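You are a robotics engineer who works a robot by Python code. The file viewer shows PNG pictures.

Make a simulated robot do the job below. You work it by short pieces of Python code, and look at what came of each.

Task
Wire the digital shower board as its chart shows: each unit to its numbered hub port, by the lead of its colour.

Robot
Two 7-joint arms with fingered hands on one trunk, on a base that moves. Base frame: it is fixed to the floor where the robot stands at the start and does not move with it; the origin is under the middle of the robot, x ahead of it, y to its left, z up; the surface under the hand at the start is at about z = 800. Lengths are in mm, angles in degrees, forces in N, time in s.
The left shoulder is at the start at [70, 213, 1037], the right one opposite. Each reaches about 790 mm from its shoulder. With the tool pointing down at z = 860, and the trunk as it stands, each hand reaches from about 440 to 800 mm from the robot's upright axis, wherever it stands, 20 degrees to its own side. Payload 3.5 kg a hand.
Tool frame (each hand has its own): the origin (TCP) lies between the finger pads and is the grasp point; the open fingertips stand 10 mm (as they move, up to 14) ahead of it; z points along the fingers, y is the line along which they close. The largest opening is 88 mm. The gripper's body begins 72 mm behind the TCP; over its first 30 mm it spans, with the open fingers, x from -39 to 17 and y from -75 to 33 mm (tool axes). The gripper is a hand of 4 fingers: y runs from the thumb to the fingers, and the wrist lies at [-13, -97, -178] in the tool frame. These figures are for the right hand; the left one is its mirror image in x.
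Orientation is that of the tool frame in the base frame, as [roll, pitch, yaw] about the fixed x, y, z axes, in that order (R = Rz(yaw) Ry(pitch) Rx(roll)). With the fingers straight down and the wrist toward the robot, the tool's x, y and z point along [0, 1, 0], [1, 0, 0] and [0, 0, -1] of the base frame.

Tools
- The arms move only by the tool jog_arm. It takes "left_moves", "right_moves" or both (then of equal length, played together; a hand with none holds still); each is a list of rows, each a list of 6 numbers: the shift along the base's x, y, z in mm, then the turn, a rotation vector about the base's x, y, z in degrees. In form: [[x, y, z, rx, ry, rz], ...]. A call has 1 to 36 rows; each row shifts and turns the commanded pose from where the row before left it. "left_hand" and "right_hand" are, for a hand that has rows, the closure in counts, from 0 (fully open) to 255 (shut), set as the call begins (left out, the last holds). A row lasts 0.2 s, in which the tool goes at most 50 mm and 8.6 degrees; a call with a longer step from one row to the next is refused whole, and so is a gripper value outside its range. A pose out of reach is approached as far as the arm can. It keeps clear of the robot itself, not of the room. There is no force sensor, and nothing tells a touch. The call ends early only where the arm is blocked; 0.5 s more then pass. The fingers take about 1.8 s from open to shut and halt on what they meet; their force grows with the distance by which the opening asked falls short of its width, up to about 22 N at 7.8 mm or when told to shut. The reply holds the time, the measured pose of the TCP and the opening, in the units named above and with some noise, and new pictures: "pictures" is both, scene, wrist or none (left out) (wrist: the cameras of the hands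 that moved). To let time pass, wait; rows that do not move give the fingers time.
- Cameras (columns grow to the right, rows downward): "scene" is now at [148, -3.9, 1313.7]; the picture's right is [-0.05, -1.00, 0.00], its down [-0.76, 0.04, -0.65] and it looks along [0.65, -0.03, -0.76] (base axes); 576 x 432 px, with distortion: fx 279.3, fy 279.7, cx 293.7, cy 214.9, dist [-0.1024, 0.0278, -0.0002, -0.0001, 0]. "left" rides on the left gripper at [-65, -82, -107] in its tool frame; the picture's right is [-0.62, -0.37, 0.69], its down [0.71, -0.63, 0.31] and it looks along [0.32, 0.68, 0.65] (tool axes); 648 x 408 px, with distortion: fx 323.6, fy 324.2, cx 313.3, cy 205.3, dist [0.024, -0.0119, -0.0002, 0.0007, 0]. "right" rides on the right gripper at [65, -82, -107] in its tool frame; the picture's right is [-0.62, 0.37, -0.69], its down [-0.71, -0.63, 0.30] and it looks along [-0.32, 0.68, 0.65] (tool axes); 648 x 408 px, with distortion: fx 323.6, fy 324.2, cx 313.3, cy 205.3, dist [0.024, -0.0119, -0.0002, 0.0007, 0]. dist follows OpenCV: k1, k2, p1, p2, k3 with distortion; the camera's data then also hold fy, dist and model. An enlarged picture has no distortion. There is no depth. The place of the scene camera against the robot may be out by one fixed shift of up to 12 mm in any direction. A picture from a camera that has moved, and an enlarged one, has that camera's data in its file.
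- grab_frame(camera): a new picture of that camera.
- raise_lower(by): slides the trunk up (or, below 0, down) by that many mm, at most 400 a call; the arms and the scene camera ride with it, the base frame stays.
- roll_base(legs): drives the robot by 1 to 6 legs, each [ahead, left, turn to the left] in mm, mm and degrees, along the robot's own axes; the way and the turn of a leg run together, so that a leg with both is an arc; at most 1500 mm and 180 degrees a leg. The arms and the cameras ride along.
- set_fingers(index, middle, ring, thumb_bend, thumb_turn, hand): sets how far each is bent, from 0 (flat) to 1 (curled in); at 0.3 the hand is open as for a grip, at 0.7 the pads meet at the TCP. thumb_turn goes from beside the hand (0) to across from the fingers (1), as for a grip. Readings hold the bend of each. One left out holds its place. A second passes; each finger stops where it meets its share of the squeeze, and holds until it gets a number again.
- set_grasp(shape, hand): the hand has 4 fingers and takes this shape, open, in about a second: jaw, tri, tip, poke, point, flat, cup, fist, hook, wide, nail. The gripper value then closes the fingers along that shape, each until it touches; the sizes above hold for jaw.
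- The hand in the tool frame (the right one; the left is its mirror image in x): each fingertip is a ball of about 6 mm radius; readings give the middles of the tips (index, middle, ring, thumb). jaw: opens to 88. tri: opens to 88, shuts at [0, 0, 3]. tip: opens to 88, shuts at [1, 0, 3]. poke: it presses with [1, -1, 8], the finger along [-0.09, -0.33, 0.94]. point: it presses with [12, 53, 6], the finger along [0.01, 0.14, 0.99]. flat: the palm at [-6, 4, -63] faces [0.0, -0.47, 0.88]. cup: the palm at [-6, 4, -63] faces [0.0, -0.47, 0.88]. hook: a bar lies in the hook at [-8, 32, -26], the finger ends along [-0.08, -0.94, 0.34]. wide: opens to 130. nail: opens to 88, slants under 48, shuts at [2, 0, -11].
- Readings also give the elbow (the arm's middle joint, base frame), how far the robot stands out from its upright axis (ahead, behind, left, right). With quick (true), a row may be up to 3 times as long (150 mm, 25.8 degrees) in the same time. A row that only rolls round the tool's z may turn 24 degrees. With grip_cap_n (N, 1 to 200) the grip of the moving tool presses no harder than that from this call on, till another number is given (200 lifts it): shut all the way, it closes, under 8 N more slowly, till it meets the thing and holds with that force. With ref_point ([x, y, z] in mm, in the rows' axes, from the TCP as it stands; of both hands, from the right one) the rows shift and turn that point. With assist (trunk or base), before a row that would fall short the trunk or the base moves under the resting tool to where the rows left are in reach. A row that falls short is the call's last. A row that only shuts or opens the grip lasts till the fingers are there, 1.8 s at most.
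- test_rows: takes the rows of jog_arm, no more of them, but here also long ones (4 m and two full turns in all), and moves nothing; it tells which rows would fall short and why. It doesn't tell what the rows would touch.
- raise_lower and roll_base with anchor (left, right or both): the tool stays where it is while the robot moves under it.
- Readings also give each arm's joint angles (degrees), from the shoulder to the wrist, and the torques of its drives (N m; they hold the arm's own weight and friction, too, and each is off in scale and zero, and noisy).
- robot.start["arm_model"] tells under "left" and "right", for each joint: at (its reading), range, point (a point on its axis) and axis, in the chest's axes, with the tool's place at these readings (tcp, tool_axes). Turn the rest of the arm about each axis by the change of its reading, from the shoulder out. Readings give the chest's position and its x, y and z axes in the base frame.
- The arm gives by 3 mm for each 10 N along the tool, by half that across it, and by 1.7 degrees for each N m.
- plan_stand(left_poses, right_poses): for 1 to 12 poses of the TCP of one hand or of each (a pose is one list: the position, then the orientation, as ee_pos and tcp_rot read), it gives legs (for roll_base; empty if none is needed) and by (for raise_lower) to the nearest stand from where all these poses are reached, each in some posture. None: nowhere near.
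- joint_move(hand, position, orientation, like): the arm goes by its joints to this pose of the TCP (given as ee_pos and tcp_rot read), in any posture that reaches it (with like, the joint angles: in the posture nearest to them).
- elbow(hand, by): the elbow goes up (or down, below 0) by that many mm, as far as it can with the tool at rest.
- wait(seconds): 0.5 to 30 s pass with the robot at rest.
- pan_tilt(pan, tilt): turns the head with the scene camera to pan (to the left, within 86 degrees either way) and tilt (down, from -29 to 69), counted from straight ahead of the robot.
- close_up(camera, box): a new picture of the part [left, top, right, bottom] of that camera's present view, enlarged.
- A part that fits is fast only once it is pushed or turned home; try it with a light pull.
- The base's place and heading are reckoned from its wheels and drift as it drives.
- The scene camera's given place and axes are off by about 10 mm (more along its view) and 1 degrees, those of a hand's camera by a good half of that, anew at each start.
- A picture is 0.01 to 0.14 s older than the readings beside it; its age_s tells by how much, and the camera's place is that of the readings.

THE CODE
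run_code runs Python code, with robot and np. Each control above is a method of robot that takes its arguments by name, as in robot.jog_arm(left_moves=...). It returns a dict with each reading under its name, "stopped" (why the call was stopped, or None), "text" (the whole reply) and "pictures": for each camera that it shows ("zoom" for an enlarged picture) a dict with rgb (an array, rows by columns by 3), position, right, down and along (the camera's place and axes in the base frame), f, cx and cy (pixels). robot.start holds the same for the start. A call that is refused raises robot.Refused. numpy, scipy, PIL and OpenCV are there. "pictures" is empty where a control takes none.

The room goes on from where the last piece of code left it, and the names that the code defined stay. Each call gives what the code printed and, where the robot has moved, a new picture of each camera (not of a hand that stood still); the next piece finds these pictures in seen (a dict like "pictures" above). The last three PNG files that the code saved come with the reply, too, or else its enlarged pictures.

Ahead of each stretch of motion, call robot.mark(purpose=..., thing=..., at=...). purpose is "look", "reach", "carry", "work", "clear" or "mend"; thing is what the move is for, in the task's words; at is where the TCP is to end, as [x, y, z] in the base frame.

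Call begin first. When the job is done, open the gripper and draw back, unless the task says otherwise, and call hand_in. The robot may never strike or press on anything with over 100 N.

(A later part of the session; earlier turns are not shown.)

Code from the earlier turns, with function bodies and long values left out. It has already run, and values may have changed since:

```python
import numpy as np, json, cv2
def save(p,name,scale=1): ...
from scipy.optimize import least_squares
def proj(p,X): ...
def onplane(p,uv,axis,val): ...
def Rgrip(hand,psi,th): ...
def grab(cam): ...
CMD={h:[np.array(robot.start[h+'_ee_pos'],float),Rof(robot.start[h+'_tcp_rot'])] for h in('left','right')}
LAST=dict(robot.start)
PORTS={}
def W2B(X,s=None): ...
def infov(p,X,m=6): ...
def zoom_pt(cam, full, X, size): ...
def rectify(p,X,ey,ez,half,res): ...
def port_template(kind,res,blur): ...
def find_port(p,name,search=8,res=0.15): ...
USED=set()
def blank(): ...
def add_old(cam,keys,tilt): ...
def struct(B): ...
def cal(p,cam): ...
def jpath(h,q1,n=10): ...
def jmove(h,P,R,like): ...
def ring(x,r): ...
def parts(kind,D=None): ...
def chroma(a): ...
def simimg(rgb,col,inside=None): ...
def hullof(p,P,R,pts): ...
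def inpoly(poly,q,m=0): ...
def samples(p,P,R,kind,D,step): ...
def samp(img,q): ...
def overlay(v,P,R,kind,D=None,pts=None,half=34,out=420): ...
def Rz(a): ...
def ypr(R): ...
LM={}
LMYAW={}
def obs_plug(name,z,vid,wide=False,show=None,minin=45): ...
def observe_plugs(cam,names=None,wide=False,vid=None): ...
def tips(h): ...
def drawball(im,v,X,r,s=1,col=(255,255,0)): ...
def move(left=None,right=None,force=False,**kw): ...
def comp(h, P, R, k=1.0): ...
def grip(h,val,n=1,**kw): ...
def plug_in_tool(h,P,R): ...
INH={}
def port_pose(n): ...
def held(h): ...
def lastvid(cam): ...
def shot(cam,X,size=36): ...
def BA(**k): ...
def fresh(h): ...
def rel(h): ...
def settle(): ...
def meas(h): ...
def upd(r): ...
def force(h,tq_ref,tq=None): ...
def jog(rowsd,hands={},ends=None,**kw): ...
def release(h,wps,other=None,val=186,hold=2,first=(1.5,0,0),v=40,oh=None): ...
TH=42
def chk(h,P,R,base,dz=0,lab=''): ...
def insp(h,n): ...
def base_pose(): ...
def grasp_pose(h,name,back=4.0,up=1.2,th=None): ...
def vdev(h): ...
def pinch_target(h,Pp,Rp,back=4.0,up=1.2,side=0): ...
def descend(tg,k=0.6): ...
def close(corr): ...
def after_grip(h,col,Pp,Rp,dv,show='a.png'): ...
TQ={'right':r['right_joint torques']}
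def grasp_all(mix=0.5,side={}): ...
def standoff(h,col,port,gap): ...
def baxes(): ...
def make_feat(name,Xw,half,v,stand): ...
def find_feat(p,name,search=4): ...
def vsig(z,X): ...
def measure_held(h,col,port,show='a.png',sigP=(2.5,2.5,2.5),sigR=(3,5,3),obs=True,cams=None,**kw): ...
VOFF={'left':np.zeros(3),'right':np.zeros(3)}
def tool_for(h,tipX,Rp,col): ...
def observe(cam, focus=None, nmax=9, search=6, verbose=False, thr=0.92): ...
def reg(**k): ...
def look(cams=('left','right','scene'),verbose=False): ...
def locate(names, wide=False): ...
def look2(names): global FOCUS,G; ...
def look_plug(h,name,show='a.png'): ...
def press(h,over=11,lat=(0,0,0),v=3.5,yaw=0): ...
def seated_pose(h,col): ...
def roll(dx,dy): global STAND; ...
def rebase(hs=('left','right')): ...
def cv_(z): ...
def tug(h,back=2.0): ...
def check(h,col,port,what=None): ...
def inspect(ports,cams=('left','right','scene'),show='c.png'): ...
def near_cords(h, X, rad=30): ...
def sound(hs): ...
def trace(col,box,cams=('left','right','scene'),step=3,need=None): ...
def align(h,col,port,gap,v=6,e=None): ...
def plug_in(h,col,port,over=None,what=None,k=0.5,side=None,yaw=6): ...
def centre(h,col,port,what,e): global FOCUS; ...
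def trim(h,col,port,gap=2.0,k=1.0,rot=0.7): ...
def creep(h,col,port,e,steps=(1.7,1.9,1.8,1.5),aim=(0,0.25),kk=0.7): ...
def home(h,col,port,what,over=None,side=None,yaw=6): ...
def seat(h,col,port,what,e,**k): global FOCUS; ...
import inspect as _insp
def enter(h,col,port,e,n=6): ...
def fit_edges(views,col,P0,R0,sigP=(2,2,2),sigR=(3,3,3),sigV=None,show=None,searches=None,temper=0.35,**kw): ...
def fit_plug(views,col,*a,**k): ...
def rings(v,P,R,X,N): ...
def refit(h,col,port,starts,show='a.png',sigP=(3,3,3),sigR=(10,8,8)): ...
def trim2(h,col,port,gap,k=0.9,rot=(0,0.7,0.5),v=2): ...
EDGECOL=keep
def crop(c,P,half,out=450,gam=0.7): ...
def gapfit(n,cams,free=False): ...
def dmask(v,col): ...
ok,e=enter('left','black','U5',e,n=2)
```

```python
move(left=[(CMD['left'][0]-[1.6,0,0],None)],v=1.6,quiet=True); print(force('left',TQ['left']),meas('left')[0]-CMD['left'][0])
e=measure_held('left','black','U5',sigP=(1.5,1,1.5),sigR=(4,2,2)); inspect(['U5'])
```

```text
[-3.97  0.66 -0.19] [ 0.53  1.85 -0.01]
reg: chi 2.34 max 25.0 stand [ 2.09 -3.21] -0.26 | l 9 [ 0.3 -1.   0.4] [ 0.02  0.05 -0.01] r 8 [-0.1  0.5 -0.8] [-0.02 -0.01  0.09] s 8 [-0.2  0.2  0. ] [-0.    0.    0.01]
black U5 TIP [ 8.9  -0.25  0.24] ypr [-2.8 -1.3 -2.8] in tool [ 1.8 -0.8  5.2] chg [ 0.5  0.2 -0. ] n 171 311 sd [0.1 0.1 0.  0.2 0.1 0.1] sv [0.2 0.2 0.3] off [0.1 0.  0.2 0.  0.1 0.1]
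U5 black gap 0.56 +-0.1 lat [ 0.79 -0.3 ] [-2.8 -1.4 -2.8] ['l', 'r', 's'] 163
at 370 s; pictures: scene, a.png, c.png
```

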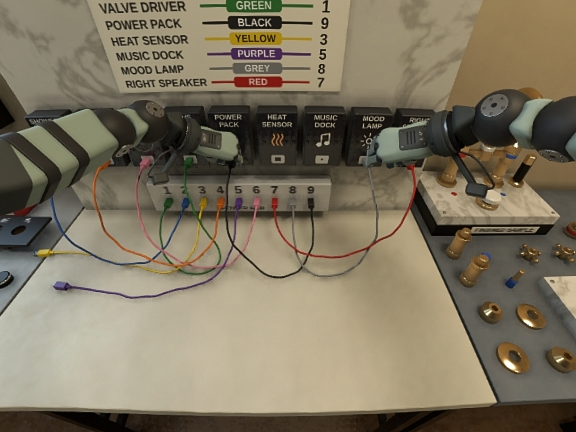

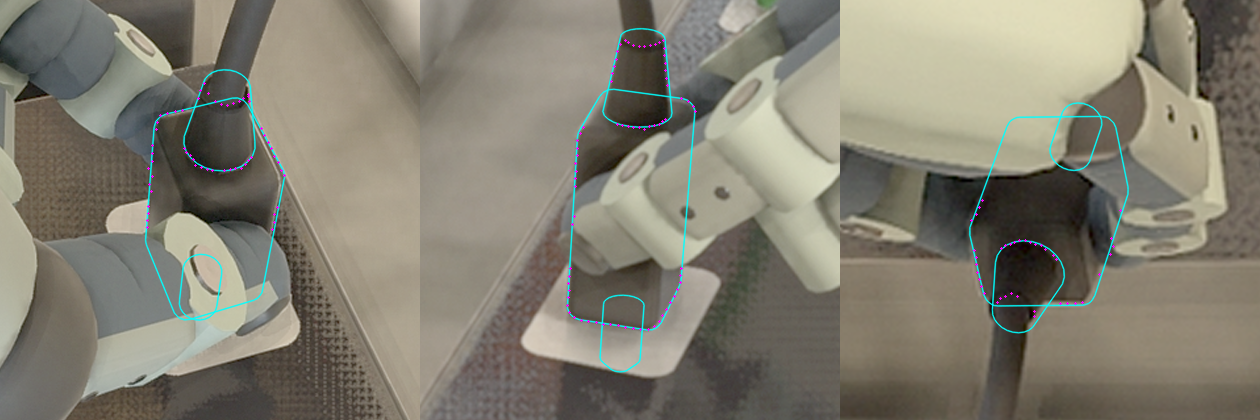

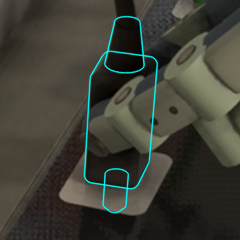

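```python
USED.add('U5')
robot.mark(purpose='clear',thing='black lead in the power pack',at=[590,70,1060])
release('left',[(np.array([590,70,1060.]),Rgrip('left',8,TH))],first=(4.5,0,0))
look(); inspect(['U5','H8','H9','H7'],show='a.png')
locate(['purpleL','yellowL'],wide=True); locate(['purpleL','yellowL'])
print(LM['purpleL'],LMYAW['purpleL'],LM['yellowL'],LMYAW['yellowL'])
z=shot('scene',W2B(np.array([540,330,820.])),200); save(z['rgb'],'b.png')
```

```text
left P [ 589.49   70.81 1059.92] err [-0.51  0.81 -0.08] rot err [ 0.75  0.18 -1.09] open 23.5 q [156.6, 39.4, 27.9, 98.2, 12.1, -26.8, -110.8] elbow [192.0, 259.0, 1243.9]
t 372.9 base [4.4, -129.8, -0.0] chest [6.4, -129.8, 1038.0] stopped None
reg: chi 1.89 max 25.0 stand [ 2.15 -3.51] -0.28 | l 8 [-0.5  0.4 -0.5] [-0.01  0.1   0.  ] r 11 [0.4 0.7 0.4] [-0.04  0.04  0.05] s 13 [-0.   0.3 -0.4] [ 0.   -0.02 -0.03]
U5 black gap 0.46 +-0.1 lat [ 0.78 -0.09] [-2.3  0.3 -0.2] ['l', 'r', 's'] 241
H8 grey gap 0.35 +-0.1 lat [0.12 0.18] [-0.5 -0.2  4.3] ['l', 'r', 's'] 234
H9 black gap -0.26 +-0.1 lat [-0.42 -0.23] [ 1.2  0.2 -1.1] ['l', 'r', 's'] 272
H7 red gap -0.26 +-0.2 lat [ 0.26 -0.15] [-0.2  0.2  6.8] ['l', 'r', 's'] 226
purpleL ok 69 moved [ 0.67 -0.9 ] yaw 84.7
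yellowL ok 108 moved [ 1.72 -1.9 ] yaw 95.5
purpleL ok 68 moved [-0. -0.] yaw 84.7
yellowL ok 108 moved [0.03 0.02] yaw 95.4
[493.46 382.85 805.7 ] 85.00761469435362 [586.78 484.75 805.7 ] 95.64568331053407
at 373 s; pictures: scene, left, a.png, c.png, b.png
```

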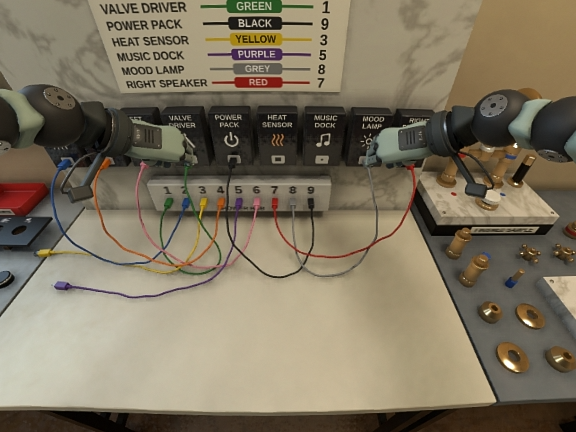

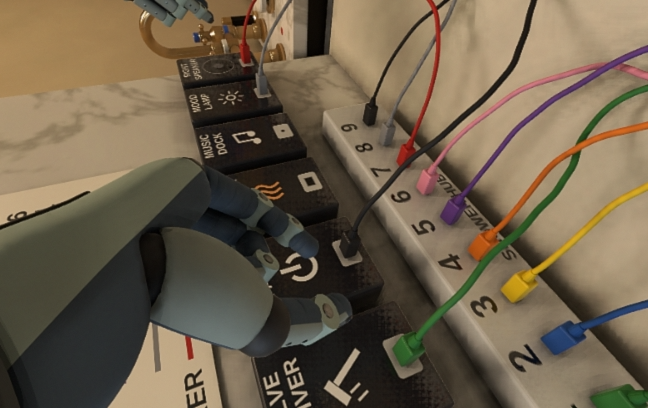

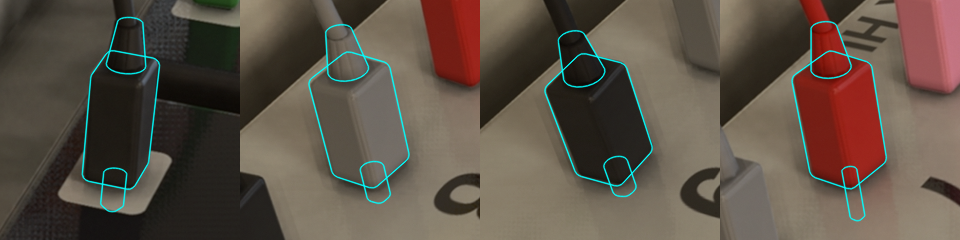

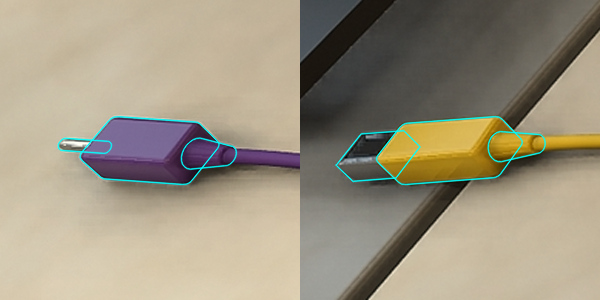

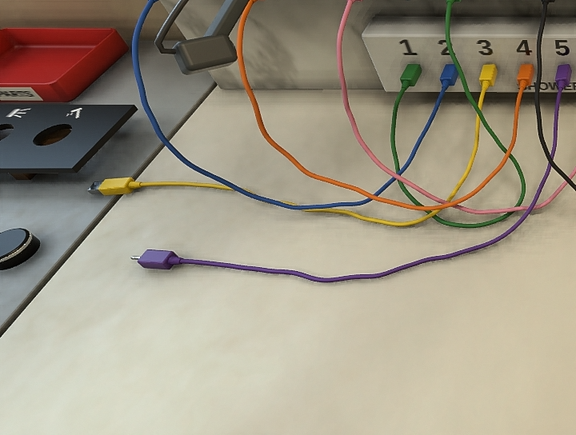

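```python
P,R=grasp_pose('left','purpleL')
robot.mark(purpose='reach',thing='purple lead, plug for the music dock',at=[float(x) for x in P.round()])
path=[(np.array([505,300,1010.]),Rgrip('left',58,TH)),(P+[-6,-5,95],R),(P+[0,0,28],R)]
r=move(left=path,test=True,v=45,w=8.2)
if 'short' not in r['text']:
    move(left=path,v=45,w=8.2); look2({'left':'purpleL'})
```

```text
13 rows: every row is in reach
left fingertips at the last pose, as now bent (base frame): [[514.0, 375.0, 835.0], [491.0, 355.0, 871.0], [489.0, 360.0, 887.0], [477.0, 380.0, 836.0]]
left P [497.27 374.79 838.45] err [0.37 0.52 1.1 ] rot err [-0.09  1.01 -1.11] open 23.5 q [139.4, 75.9, 33.2, 110.8, 52.9, 40.6, -89.2] elbow [151.0, 363.5, 1087.9]
t 376.6 base [4.4, -129.8, -0.0] chest [7.6, -129.6, 1035.8] stopped None
reg: chi 0.45 max 1.6 stand [ 2.17 -3.61] -0.27 | l 0 [-0. -0. -0.] [-0.  0.  0.] s 15 [-0.4 -0.  -0.3] [ 0.01 -0.03 -0.02]
purpleL d [-0.55  1.25  0.28] yaw [85.52 -1.76 -0.11] n 54 63 off [-0.09  0.18]
at 377 s; pictures: scene, left, a.png
```

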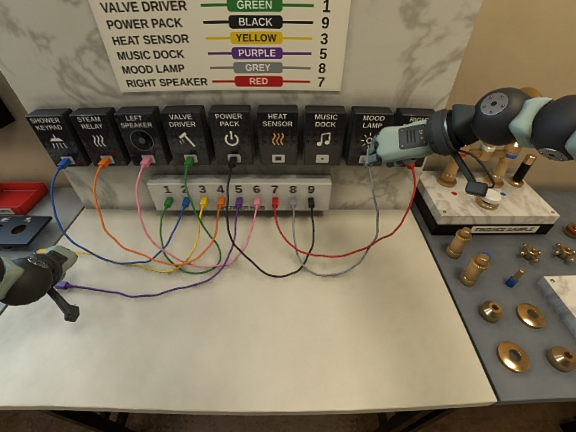

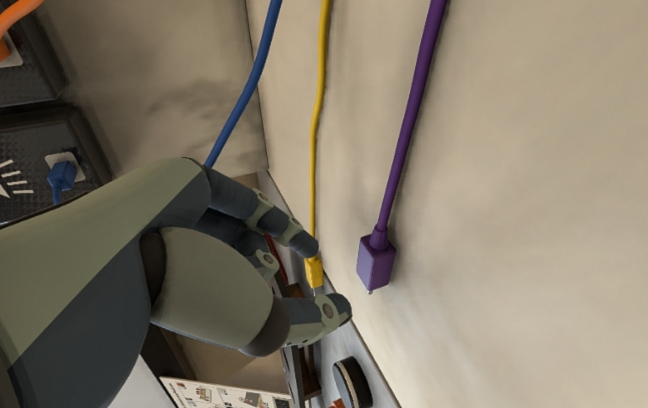

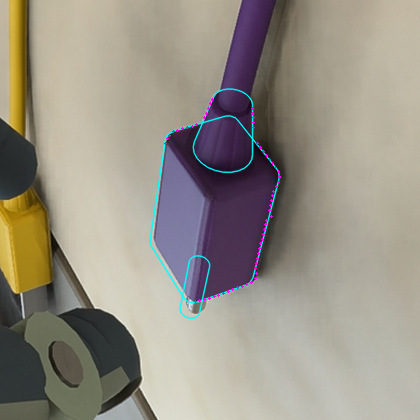

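```python
BLUE=trace('blue',[(520,690),(200,440),(798,1005)],cams=('left','scene'),step=3); print(BLUE)
YEL=trace('yellow',[(520,690),(200,500),(798,830)],cams=('left','scene'),step=3); print(YEL)
pinch_target.__defaults__=(5.2,1.2,0)
ok=grasp_all(); print(ok,sound(['left'])); VOFF['left']=np.zeros(3)
```

```text
[[682. 399. 990.]
 [659. 397. 985.]
 [636. 391. 978.]
 [589. 368. 957.]
 [553. 346. 941.]
 [538. 333. 931.]
 [527. 319. 922.]
 [520. 308. 912.]
 [620. 425. 878.]
 [589. 396. 876.]
 [603. 411. 872.]
 [572. 377. 877.]
 [552. 335. 866.]
 [622. 432. 861.]
 [608. 419. 861.]
 [592. 401. 864.]
 [548. 315. 851.]
 [544. 298. 842.]
 [544. 285. 835.]]
[[587. 491. 810.]
 [594. 497. 805.]]
left off target [ 0.26 -1.06 -0.45]
left closed 10.8 [-0.3, 11.3, 3.3] [0.4, -11.3, 1.5]
left in tool: before [ 2.31 -0.14  6.84] fit [2.37 0.1  6.75] ypr [86.09 -0.89  1.42] 30 32
True True
at 379 s; pictures: scene, left, a.png
```

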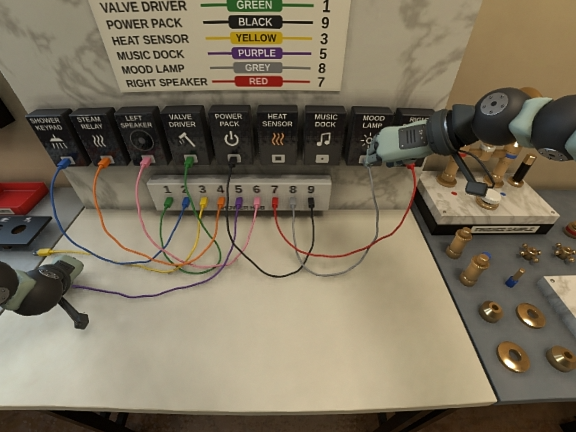

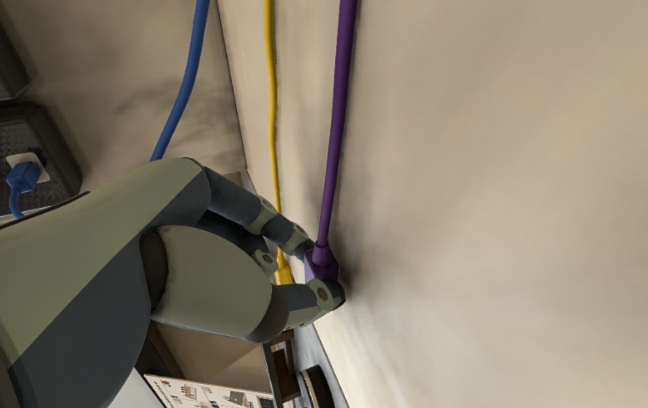

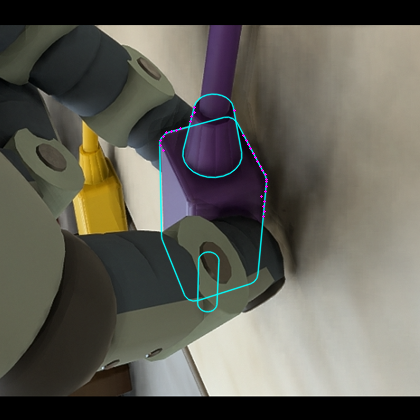

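```python
Ps,Rs=standoff('left','purple','U7',12); P0=CMD['left'][0]
robot.mark(purpose='carry',thing='purple lead, plug to the music dock',at=[float(x) for x in Ps.round()])
path=[(P0+[-12,-12,70],None),(np.array([470,200,990.]),Rgrip('left',40,TH)),(np.array([500,-30,1020.]),Rgrip('left',0,TH)),(np.array([545,-150,1020.]),Rgrip('left',-6,TH))]
rp=[(np.array([590,-485,1050.]),Rgrip('right',0,TH))]
r=move(left=path+[(Ps,Rs),(Ps+[35,0,0],Rs)],right=rp,test=True,v=42,w=8.2)
if 'short' not in r['text']: move(left=path,right=rp,v=42,w=8.2,rad=60)
```

```text
21 rows: every row is in reach
left fingertips at the last pose, as now bent (base frame): [[703.0, -213.0, 990.0], [681.0, -198.0, 1029.0], [687.0, -195.0, 1043.0], [704.0, -191.0, 992.0]]
right fingertips at the last pose, as now bent (base frame): [[594.0, -468.0, 1047.0], [570.0, -490.0, 1085.0], [576.0, -493.0, 1099.0], [593.0, -505.0, 1048.0]]
left P [ 542.39 -148.83 1018.98] err [-2.61  1.17 -1.02] rot err [ 0.74  0.45 -0.9 ] open 11.3 q [131.0, 28.6, 69.0, 103.2, 30.8, -9.5, -110.4] elbow [288.1, 198.5, 1210.7]
right P [ 590.9  -488.45 1048.37] err [ 0.9  -3.45 -1.63] rot err [1.14 0.41 0.45] open 23.9 q [154.7, 43.9, 3.4, 76.1, -19.1, -53.7, -113.0] elbow [190.6, -546.4, 1218.1]
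t 383.8 base [4.4, -129.8, -0.0] chest [7.3, -131.5, 1037.6] stopped None
at 384 s; pictures: scene, right, left
```

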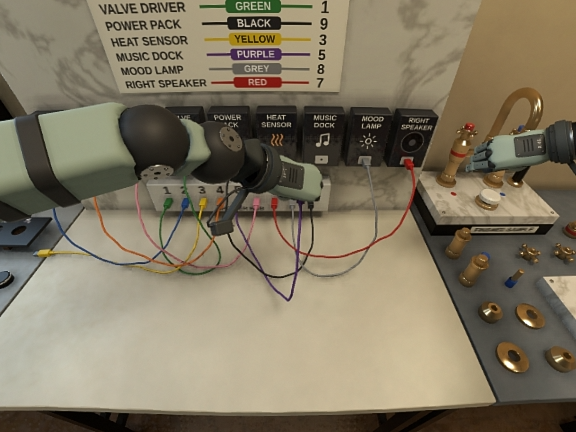

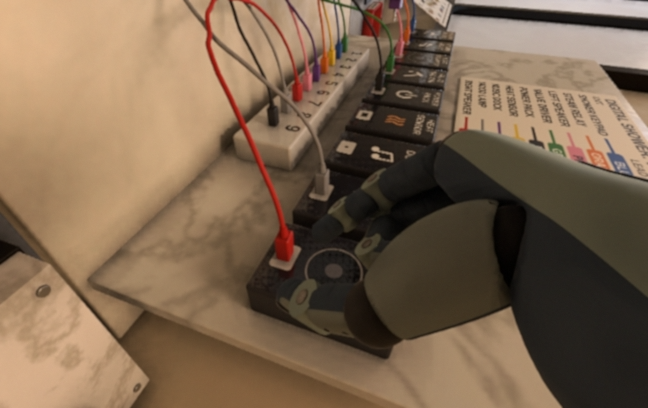

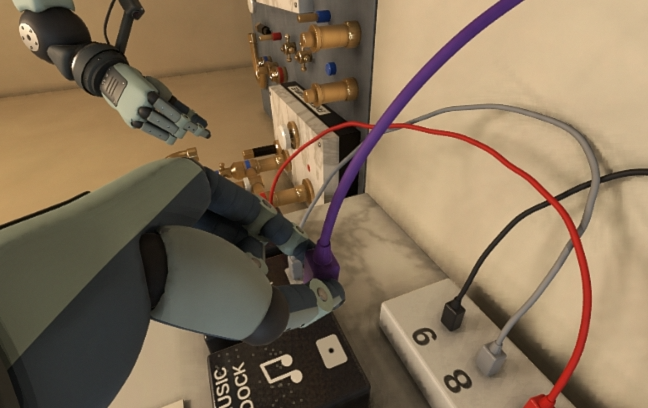

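```python
h='left'; z=shot(h,held(h)[0],30); Pf,Rf,info=fit_plug([cv_(z)],'purple',*held(h),sigP=(1.0,0.8,1.0),sigR=(4,5,3)); INH[h]=plug_in_tool(h,Pf,Rf); print(INH[h][0],info['inl'])
Ps,Rs=standoff('left','purple','U7',9)
move(left=[(Ps+[-35,2,3],Rs),(Ps,Rs)],v=34,rad=25)
FOCUS=[W2B(PORTS['U7'])]
e=measure_held('left','purple','U7',sigP=(2,2,2),sigR=(4,6,3))
```

```text
[2.75 0.04 6.77] 36
left P [ 671.81 -204.21  992.49] err [ 0.56 -1.08 -0.36] rot err [ 0.81 -0.07 -1.26] open 9.7 q [117.9, 5.0, 62.7, 58.2, 24.0, -25.5, -114.3] elbow [342.8, 82.6, 1165.2]
t 385.8 base [4.4, -129.8, -0.0] chest [7.4, -132.6, 1037.9] stopped None
reg: chi 1.24 max 15.8 stand [ 2.36 -3.5 ] -0.25 | l 4 [-0.   0.2  0.1] [ 0.11  0.03 -0.01] r 6 [-0.8 -0.4 -0.1] [-0.01 -0.12  0.13] s 6 [ 0.4 -0.  -0.3] [ 0.   -0.01 -0.01]
purple U7 TIP [-11.41   3.49  -1.64] ypr [ 6.2  2.1 -1. ] in tool [ 0.5 -1.4  5.5] chg [-2.3 -1.5 -1.3] n 137 173 sd [0.2 0.2 0.2 0.6 0.2 0.4] sv [0.2 0.2 0.3] off [-0.1  0.   0.1 -0.  -0.   0.3]
at 387 s; pictures: scene, left, a.png
```

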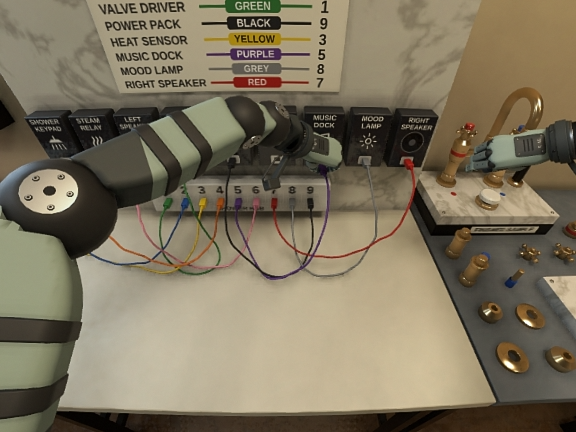

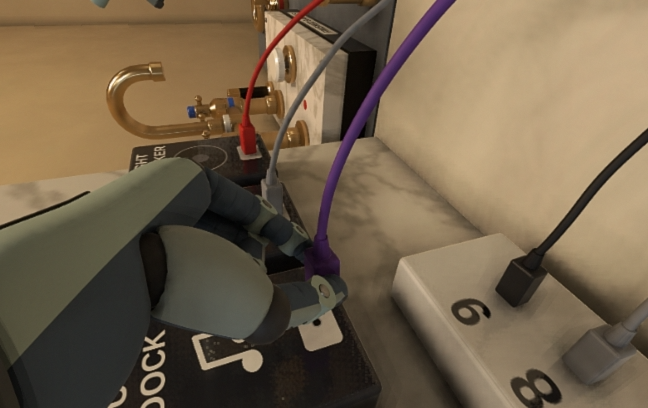

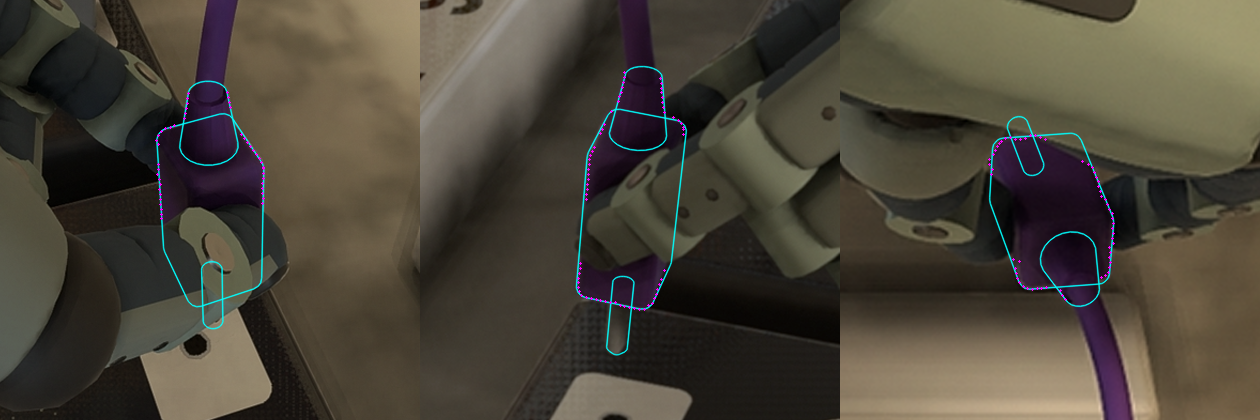

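```python
robot.mark(purpose='work',thing='purple lead, plug into the music dock',at=[float(x) for x in (W2B(PORTS['U7'])+[-20,0,4]).round()])
trim2('left','purple','U7',4.0,k=1.0,rot=(0,0.8,0.8),v=3)
e=measure_held('left','purple','U7',sigP=(1.5,1.5,1.5),sigR=(3,3,3)); print(LAST['left_fingertips'])
```

```text
trim [ 7.04 -0.77  0.75] [ 0.   -1.61 -4.99]
reg: chi 1.28 max 15.8 stand [ 2.59 -3.5 ] -0.24 | l 3 [-0.9 -0.8  0.6] [-0.01 -0.02 -0.11] r 5 [-0.5 -0.1 -0.1] [-0.01 -0.05  0.1 ] s 7 [ 0.6  0.  -0.4] [ 0.   -0.02 -0.  ]
purple U7 TIP [-4.75 -1.32  0.06] ypr [-2.4  0.4 -3.6] in tool [ 2.  -0.7  5.9] chg [1.5 0.7 0.4] n 117 150 sd [0.2 0.2 0.2 0.6 0.2 0.4] sv [0.2 0.2 0.3] off [ 0.   0.   0.  -0.1  0.1 -0.1]
[[-0.5, 11.3, 3.4], [6.6, -2.5, -49.4], [21.5, -3.4, -56.4], [-1.1, -11.2, 2.3]]
at 388 s; pictures: scene, left, a.png
```

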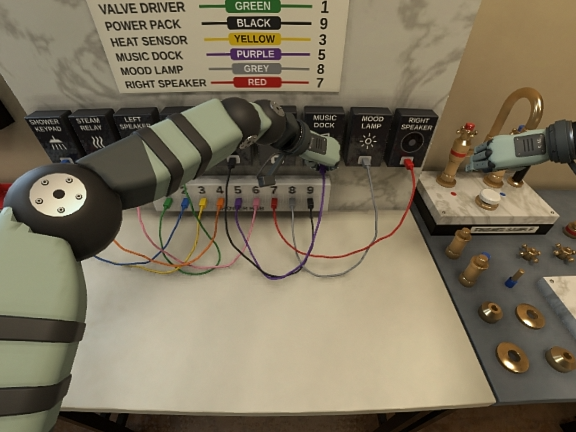

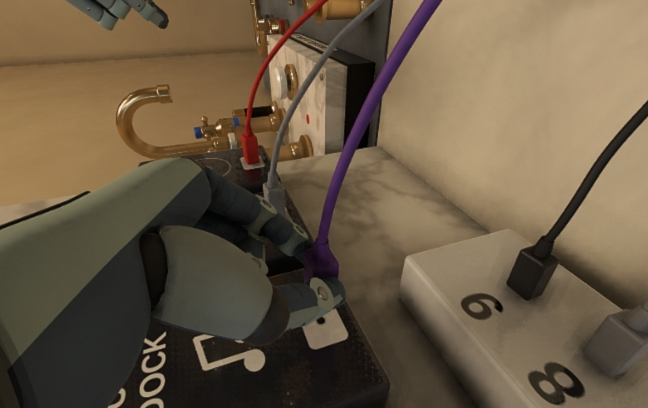

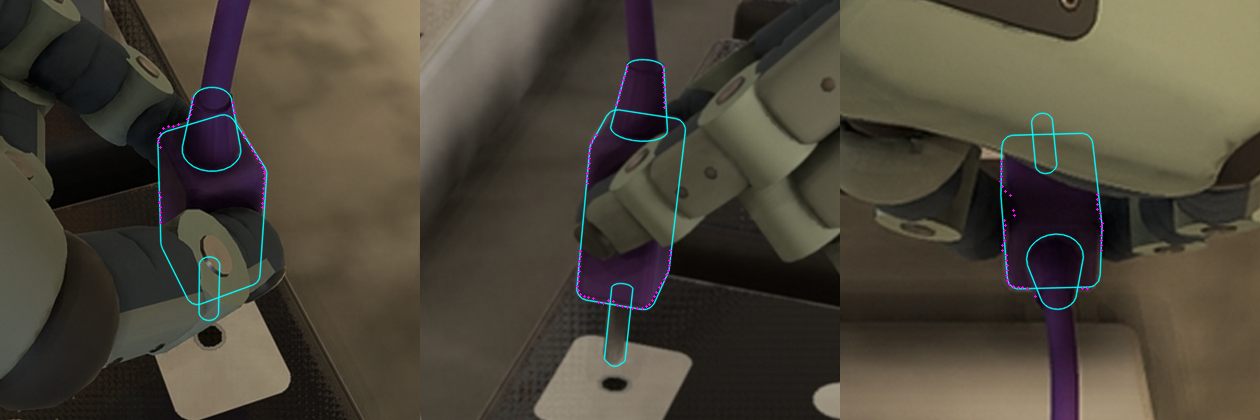

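```python
ok,e=enter('left','purple','U7',e,n=4); print(ok,LAST['left_fingertips'])
```

```text
reg: chi 1.37 max 15.7 stand [ 2.69 -3.2 ] -0.2 | l 3 [-0.3  0.  -0.2] [ 0.06  0.01 -0.01] r 4 [-0.6  0.2  0.1] [-0.04 -0.09  0.1 ] s 7 [ 0.5  0.  -0.3] [-0.01 -0.03  0.02]
purple U7 TIP [-0.59 -2.34  1.9 ] ypr [-5.5 -0.3  0.1] in tool [ 2.8 -1.   5.6] chg [ 0.8 -0.2 -0.3] n 118 158 sd [0.2 0.2 0.2 0.5 0.2 0.6] sv [0.2 0.3 0.3] off [-0.  -0.1 -0.  -0.1 -0.1 -0.1]
reg: chi 1.51 max 15.7 stand [ 2.9  -3.22] -0.2 | l 3 [-0.8  0.2  0.1] [ 0.08  0.02 -0.03] r 4 [-0.5  0.1  0.2] [-0.04 -0.09  0.09] s 7 [ 0.6  0.1 -0.4] [-0.01 -0.04  0.02]
purple U7 TIP [-0.22 -2.63  1.15] ypr [-7.4 -0.4  1.6] in tool [ 2.8 -1.1  5.5] chg [ 0.  -0.2 -0.1] n 120 155 sd [0.2 0.2 0.2 0.5 0.2 0.5] sv [0.2 0.3 0.3] off [-0.1 -0.  -0.1 -0.1 -0.1 -0. ]
reg: chi 2.85 max 25.1 stand [ 3.02 -2.97] -0.18 | l 4 [-0.5 -1.   0.6] [ 0.   -0.02 -0.09] r 5 [-0.2 -0.1 -0. ] [ 0.   -0.05  0.1 ] s 7 [ 0.7  0.1 -0.4] [-0.01 -0.04  0.04]
purple U7 TIP [-1.44 -0.05 -0.33] ypr [-7.5 -0.1  1. ] in tool [ 2.6 -0.9  5.6] chg [-0.2  0.2  0.1] n 134 158 sd [0.2 0.2 0.2 0.5 0.2 0.5] sv [0.2 0.2 0.3] off [ 0.  -0.  -0.1 -0.2  0.  -0.2]
reg: chi 2.87 max 25.1 stand [ 3.02 -3.19] -0.18 | l 3 [-0.1  0.5  0.1] [ 0.08 -0.02  0.03] r 4 [-0.4  0.1  0.2] [-0.04 -0.09  0.09] s 7 [ 0.7  0.1 -0.4] [-0.01 -0.04  0.03]
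purple U7 TIP [ 0.78 -0.35 -0.08] ypr [-7.5  0.   1.5] in tool [ 2.5 -1.3  5.7] chg [-0.1 -0.4  0.1] n 129 159 sd [0.2 0.2 0.2 0.5 0.2 0.4] sv [0.2 0.3 0.3] off [-0.1  0.  -0.1 -0.2 -0.  -0. ]
False [[-0.5, 11.3, 3.4], [6.6, -2.5, -49.4], [21.5, -3.4, -56.4], [-0.8, -12.1, 2.5]]
at 392 s; pictures: scene, left, a.png
```

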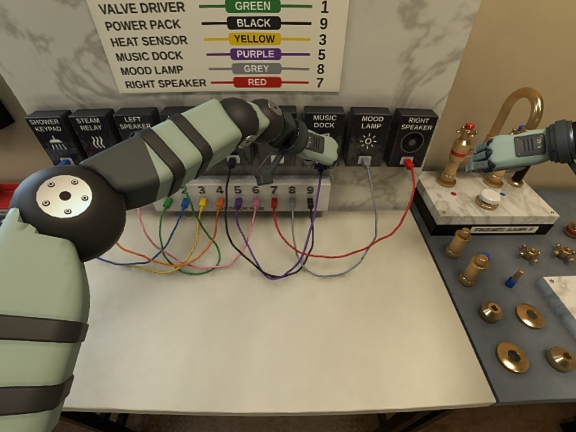

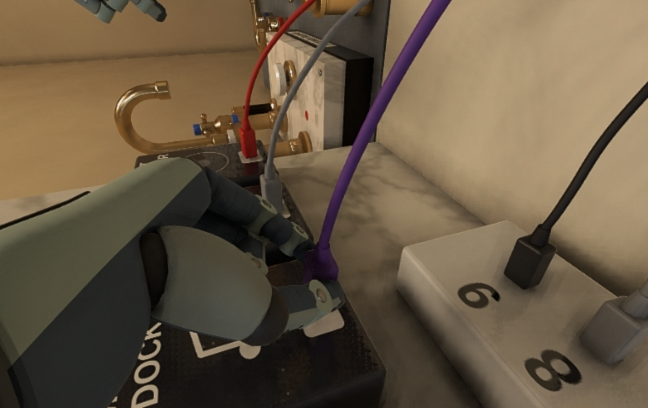

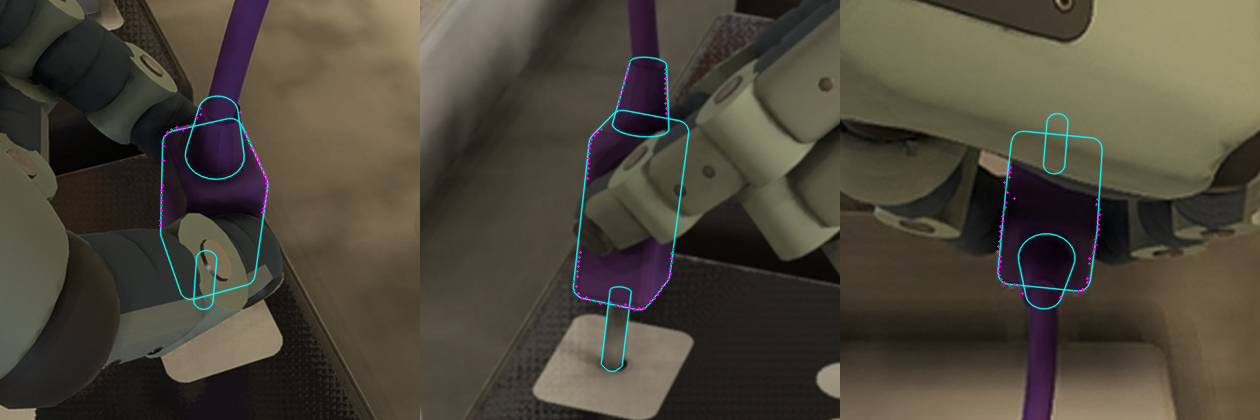

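```python
trim2('left','purple','U7',-2.0,k=1.0,rot=(0,0.5,0.85),v=1.2)
e=measure_held('left','purple','U7',sigP=(1.5,1.5,1.5),sigR=(3,3,3)); print(LAST['left_fingertips'],force('left',TQ['left']))
```

```text
trim [ 1.05 -3.4   0.09] [-0.    0.03  6.39]
reg: chi 3.40 max 25.1 stand [ 3.02 -3.27] -0.19 | l 7 [ 0.2  0.3 -0.4] [0.03 0.06 0.07] r 4 [-0.4  0.1  0.2] [-0.04 -0.09  0.08] s 6 [ 0.6  0.1 -0.4] [-0.02 -0.04  0.03]
purple U7 TIP [1.72 0.24 1.12] ypr [-0.9 -0.8 -2.1] in tool [ 2.  -1.2  5.7] chg [-0.5  0.1 -0.1] n 112 156 sd [0.2 0.2 0.2 0.7 0.2 0.5] sv [0.2 0.3 0.3] off [-0.1 -0.  -0.1 -0.2 -0.  -0.1]
[[-1.5, 11.4, 3.2], [6.6, -2.5, -49.4], [21.5, -3.4, -56.4], [-1.7, -11.0, 2.1]] [0.54 0.35 0.02]
at 394 s; pictures: scene, left, a.png
```

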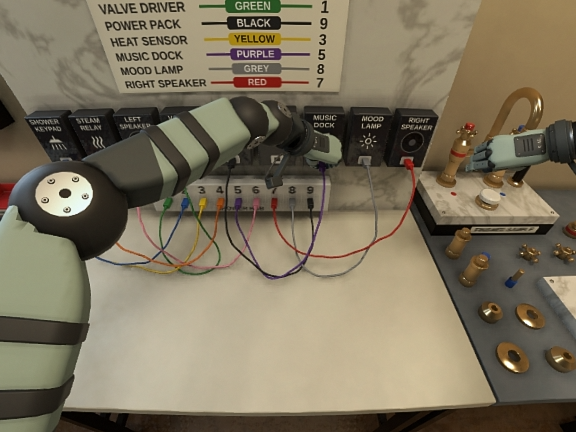

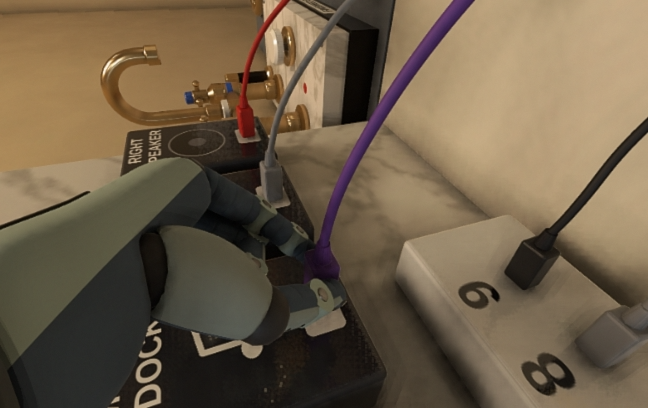

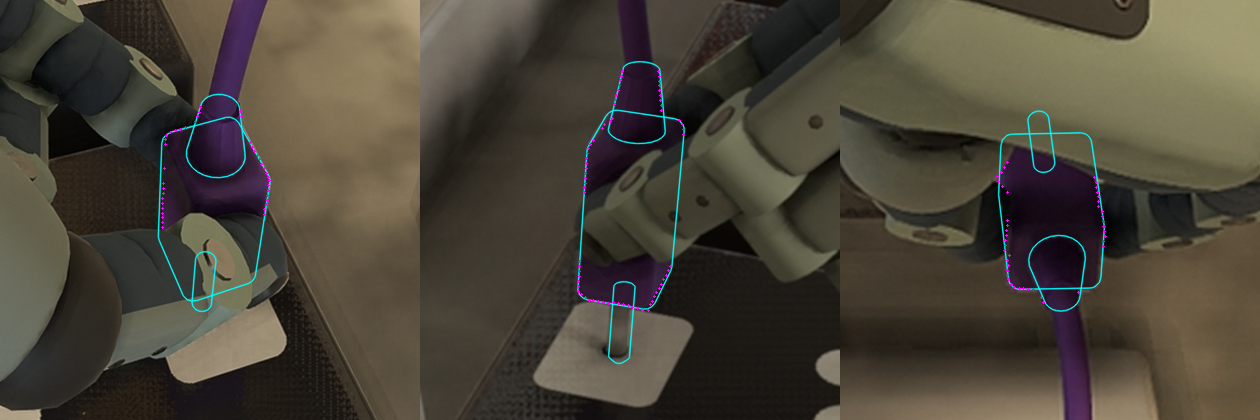

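```python
save(crop('right',W2B(PORTS['U7'])-[5,0,0],11,600),'b.png')
EDGECOL.add('purple'); e=measure_held('left','purple','U7',sigP=(1,1,1),sigR=(3,2,2),obs=False); EDGECOL.discard('purple')
```

```text
purple U7 TIP [1.82 0.81 1.15] ypr [-0.2 -0.8  2. ] in tool [ 2.1 -1.4  5.7] chg [ 0.1 -0.3  0.1] n 162 310 sd [0.  0.  0.  0.2 0.1 0.1] sv [0.2 0.3 0.3] off [-0.  -0.1  0.1  0.1 -0.2  0.1]
at 394 s; pictures: b.png, a.png
```

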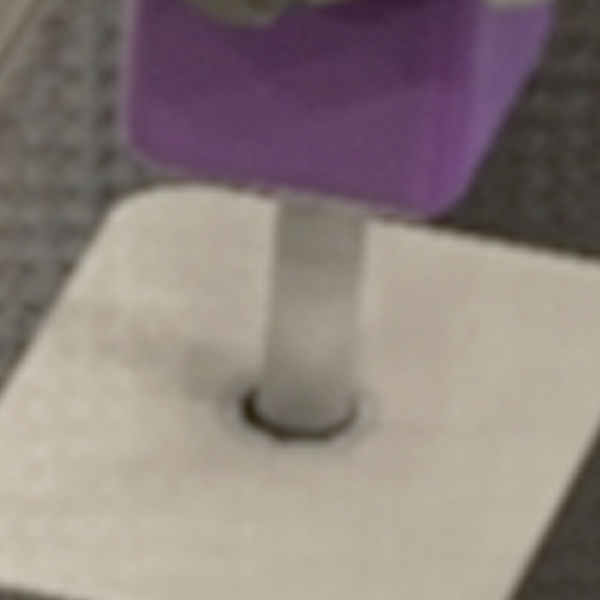

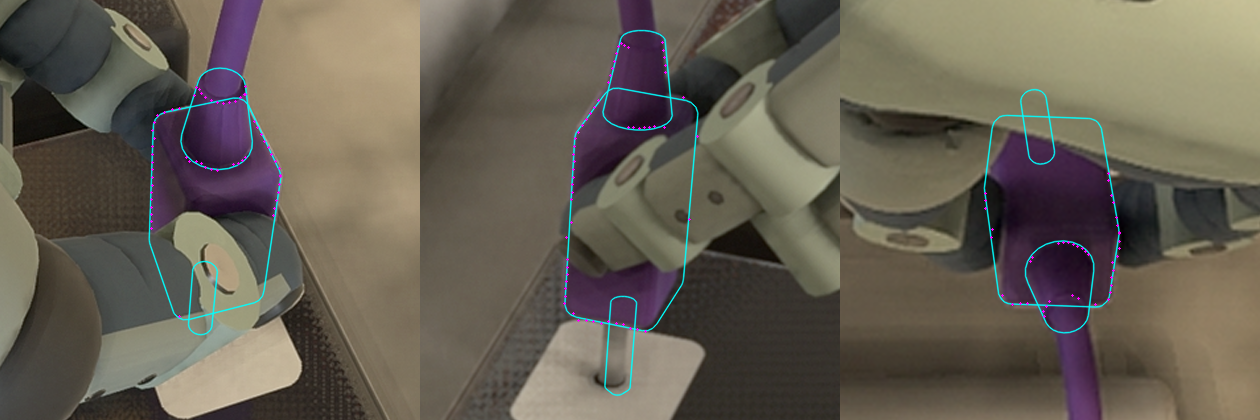

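```python
ok,e=enter('left','purple','U7',e,n=0); print(ok)
if ok: print(home('left','purple','U7','the music dock',over=9.0,yaw=4))
```

```text
True
force [12.09 -0.43 -1.31] err [-5.67 -1.77  1.39] [-1.5, 10.1, 2.8] [-3.6, -9.8, 2.2]
reg: chi 4.01 max 25.0 stand [ 3.08 -3.24] -0.22 | l 7 [-1.  -0.1  0.3] [0.03 0.01 0.05] r 3 [ 0.2 -0.3 -0. ] [-0.02 -0.01 -0.  ] s 6 [ 0.6  0.1 -0.4] [-0.01 -0.04  0.02]
purple U7 TIP [13.93  0.65  0.59] ypr [ 2.  -0.4 -5.6] in tool [-1.  -1.   4.1] chg [-3.1  0.5 -1.6] n 146 181 sd [0.2 0.2 0.2 0.7 0.2 0.4] sv [0.2 0.3 0.3] off [ 0.  -0.1  0.1 -0.1 -0.  -0. ]
pull force [-2.49 -1.43 -0.12] err [ 0.23 -0.87 -0.64]
reg: chi 2.95 max 23.5 stand [ 2.97 -3.61] -0.24 | l 6 [0.3 0.4 0.7] [-0.01 -0.04  0.02] r 3 [-0.2 -0.2 -0.2] [-0.01  0.05  0.1 ] s 6 [ 0.6  0.  -0.3] [-0.01 -0.03 -0.01]
purple U7 TIP [13.95 -0.57  0.56] ypr [-1.8 -0.5 -0.2] in tool [ 2.8 -0.5  5.3] chg [3.8 0.4 1.2] n 115 152 sd [0.3 0.2 0.2 0.6 0.2 0.5] sv [0.2 0.3 0.3] off [-0.   0.  -0.3 -0.3  0.1 -0.2]
HOLDS
True
at 397 s; pictures: scene, left, a.png
```

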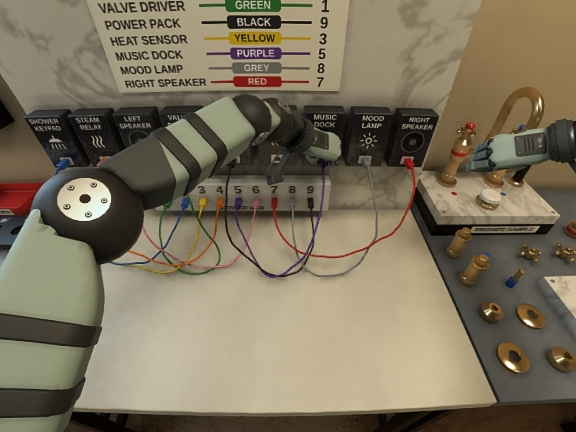

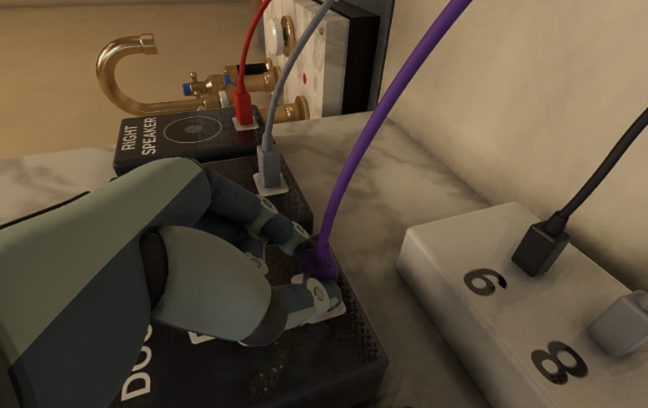

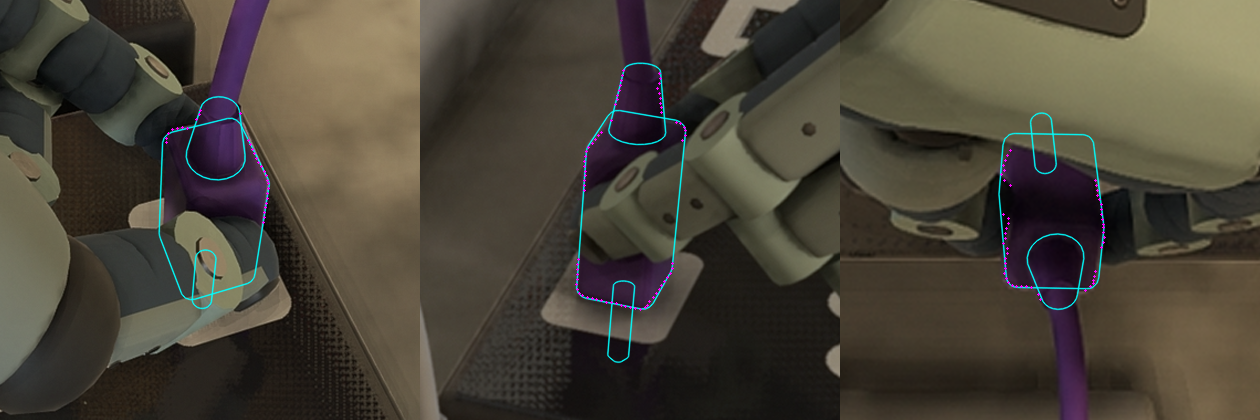

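```python
USED.add('U7')
robot.mark(purpose='clear',thing='purple lead in the music dock',at=[590,-130,1060])
release('left',[(np.array([590,-130,1060.]),Rgrip('left',2,TH))],first=(4,0,0))
look(); inspect(['U7','U5','H5'],show='a.png')
P,R=grasp_pose('left','yellowL')
robot.mark(purpose='reach',thing='yellow lead, plug for the heat sensor',at=[float(x) for x in P.round()])
path=[(np.array([545,250,1060.]),Rgrip('left',30,TH)),(np.array([505,465,1005.]),Rgrip('left',72,TH))]
r=move(left=path+[(P+[-65,0,105],R),(P+[0,0,28],R),(P,R)],test=True,v=48,w=8.2)
if 'short' not in r['text']: move(left=path,v=48,w=8.2,rad=80)
```

```text
left P [ 588.02 -131.43 1060.  ] err [-1.98 -1.43  0.  ] rot err [ 0.91  0.2  -1.2 ] open 23.6 q [133.3, 24.4, 68.4, 91.0, 35.2, -14.0, -108.7] elbow [288.5, 179.4, 1220.3]
t 399.1 base [4.4, -129.8, -0.0] chest [9.1, -131.4, 1036.3] stopped None
reg: chi 2.75 max 23.5 stand [ 2.96 -3.56] -0.24 | l 5 [-0.3 -0.1 -1.2] [-0.1   0.07 -0.06] r 9 [-0.2  0.1  0.5] [-0.02 -0.1   0.03] s 10 [ 0.3  0.1 -0.3] [-0.01 -0.04 -0.01]
U7 purple gap 0.12 +-0.2 lat [0.26 0.05] [ 0.2 -0.3  3.5] ['l', 'r', 's'] 253
U5 black gap 0.83 +-0.1 lat [0.41 0.13] [-1.9 -1.  -2.6] ['r', 's'] 124
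H5 purple gap 0.27 +-0.3 lat [0.05 0.35] [-0.2 -0.3 -9.9] ['r', 's'] 183
20 rows: every row is in reach
left fingertips at the last pose, as now bent (base frame): [[609.0, 480.0, 807.0], [590.0, 454.0, 844.0], [587.0, 460.0, 859.0], [572.0, 476.0, 809.0]]
left P [ 508.06  465.98 1003.65] err [ 3.06  0.98 -1.35] rot err [ 0.18  0.99 -1.15] open 23.6 q [154.8, 80.3, 50.8, 84.7, 66.3, 13.6, -127.9] elbow [122.9, 368.9, 1095.2]
t 403.2 base [4.4, -129.8, -0.0] chest [7.3, -130.1, 1038.3] stopped None
at 403 s; pictures: scene, left, a.png
```

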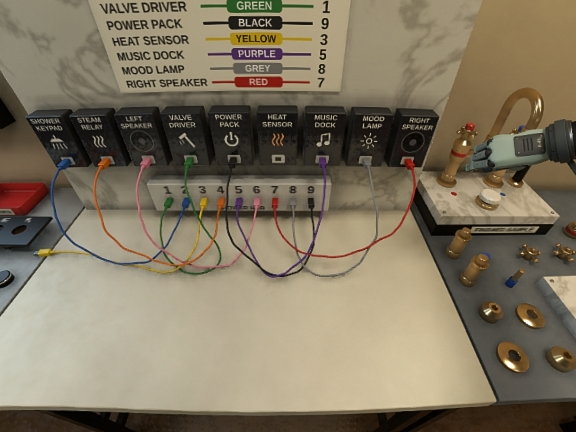

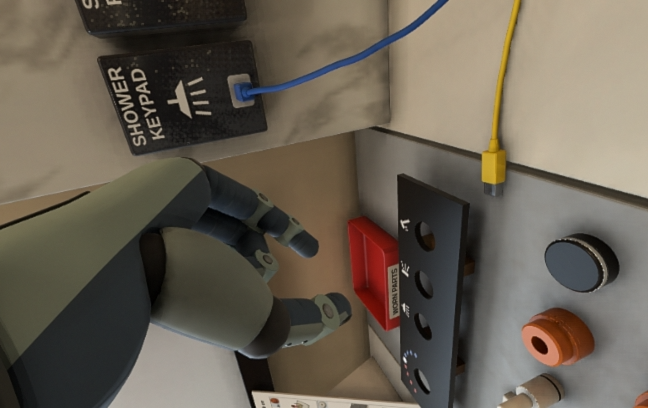

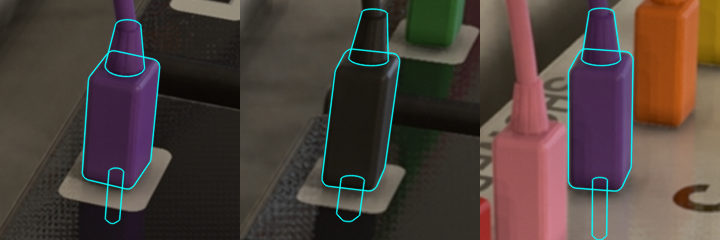

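```python
look(['left','scene'])
zl=grab('left'); zl['cam']='left'; zl['vid']=lastvid('left'); vl=cv_(zl)
zs=shot('scene',W2B(np.array([600,430,870.])),170); vs=cv_(zs); save(np.concatenate([vs['rgb'][:408],vl['rgb']],1),'b.png')
g=np.stack(np.meshgrid(np.arange(520,700,2.),np.arange(280,440,2.),np.arange(800,1000,2.),indexing='ij'),-1).reshape(-1,3); ok=np.ones(len(g),bool)
for vv in (vs,vl):
    a=vv['rgb'].astype(int); m=(a[...,2]>a[...,0]+28)&(a[...,2]>a[...,1]+15); uv=proj(vv,g); H,W=m.shape; i=(uv[:,0]>=0)&(uv[:,0]<W-1)&(uv[:,1]>=0)&(uv[:,1]<H-1); d=np.zeros(len(g),bool); d[i]=m[uv[i,1].round().astype(int),uv[i,0].round().astype(int)]; ok&=d
pts=g[ok]
for z0 in range(990,800,-15):
    m=abs(pts[:,2]-z0)<3
    if m.any(): print(z0,pts[m].mean(0).round(),np.ptp(pts[m],axis=0))
```

```text
reg: chi 2.01 max 23.4 stand [ 2.81 -3.53] -0.23 | l 2 [ 0. -0. -0.] [ 0.01  0.   -0.  ] s 15 [ 0.3  0.1 -0.3] [-0.02 -0.04 -0.  ]
990 [685. 394. 990.] [38. 14.  4.]
975 [640. 393. 975.] [20.  6.  2.]
960 [619. 389. 960.] [16.  6.  4.]
945 [604. 383. 945.] [10.  4.  2.]
930 [591. 379. 930.] [12.  6.  4.]
915 [580. 372. 915.] [8. 4. 2.]
900 [570. 365. 900.] [8. 6. 4.]
at 403 s; pictures: b.png
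```

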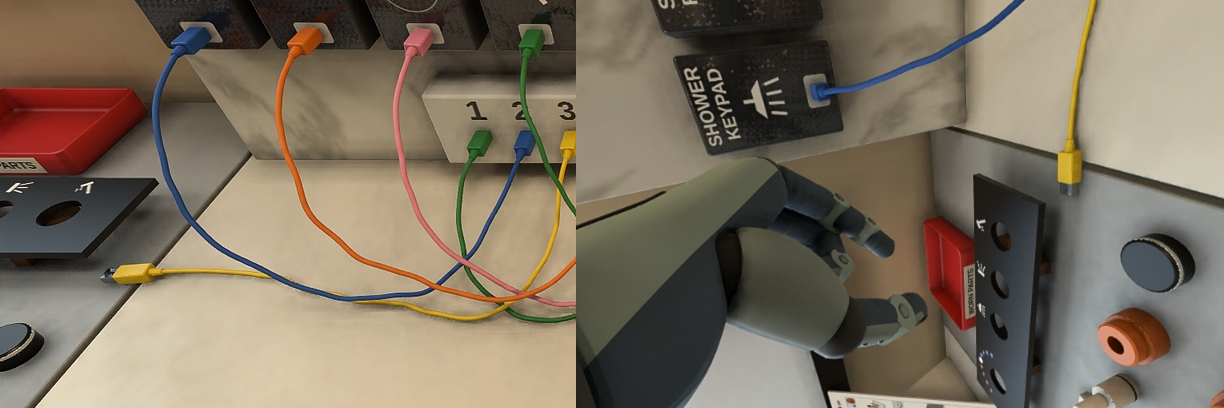

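```python
def tri2(obs):
    def res(X): return np.concatenate([proj(v,X)[0]-np.array(uv) for v,uv in obs])
    s=least_squares(res,np.array([600,500,820.])); return s.x.round(1),np.abs(s.fun).max().round(1)
print('near corner',tri2([(vl,(469.5,203)),(vs,(97,249))])); print('far corner',tri2([(vl,(398,175)),(vs,(158,179))]))
print('knob',onplane(vl,np.array([580,262.]),2,812))
P,R=grasp_pose('left','yellowL'); print(P)
# hand outline against the blue cord
bl=np.array([[640,393,975],[619,389,960],[604,383,945],[591,379,930],[580,372,915],[570,365,900],[558,348,880],[552,335,866],[548,315,851]],float)
print(((bl-P)@R).round())
save(crop('left',W2B(LM['yellowL']),32,500),'a.png')
```

```text
near corner (array([606.8, 519.5, 817.5]), np.float64(4.4))
far corner (array([694.9, 511.8, 832.1]), np.float64(0.5))
knob [[507.08 528.61 812.  ]]
[592.16 475.58 809.35]
[[  46.   40. -181.]
 [  35.   19. -171.]
 [  21.    3. -163.]
 [   9.  -10. -154.]
 [  -5.  -22. -147.]
 [ -20.  -32. -140.]
 [ -45.  -46. -135.]
 [ -63.  -53. -133.]
 [ -88.  -59. -135.]]
at 403 s; pictures: a.png
```

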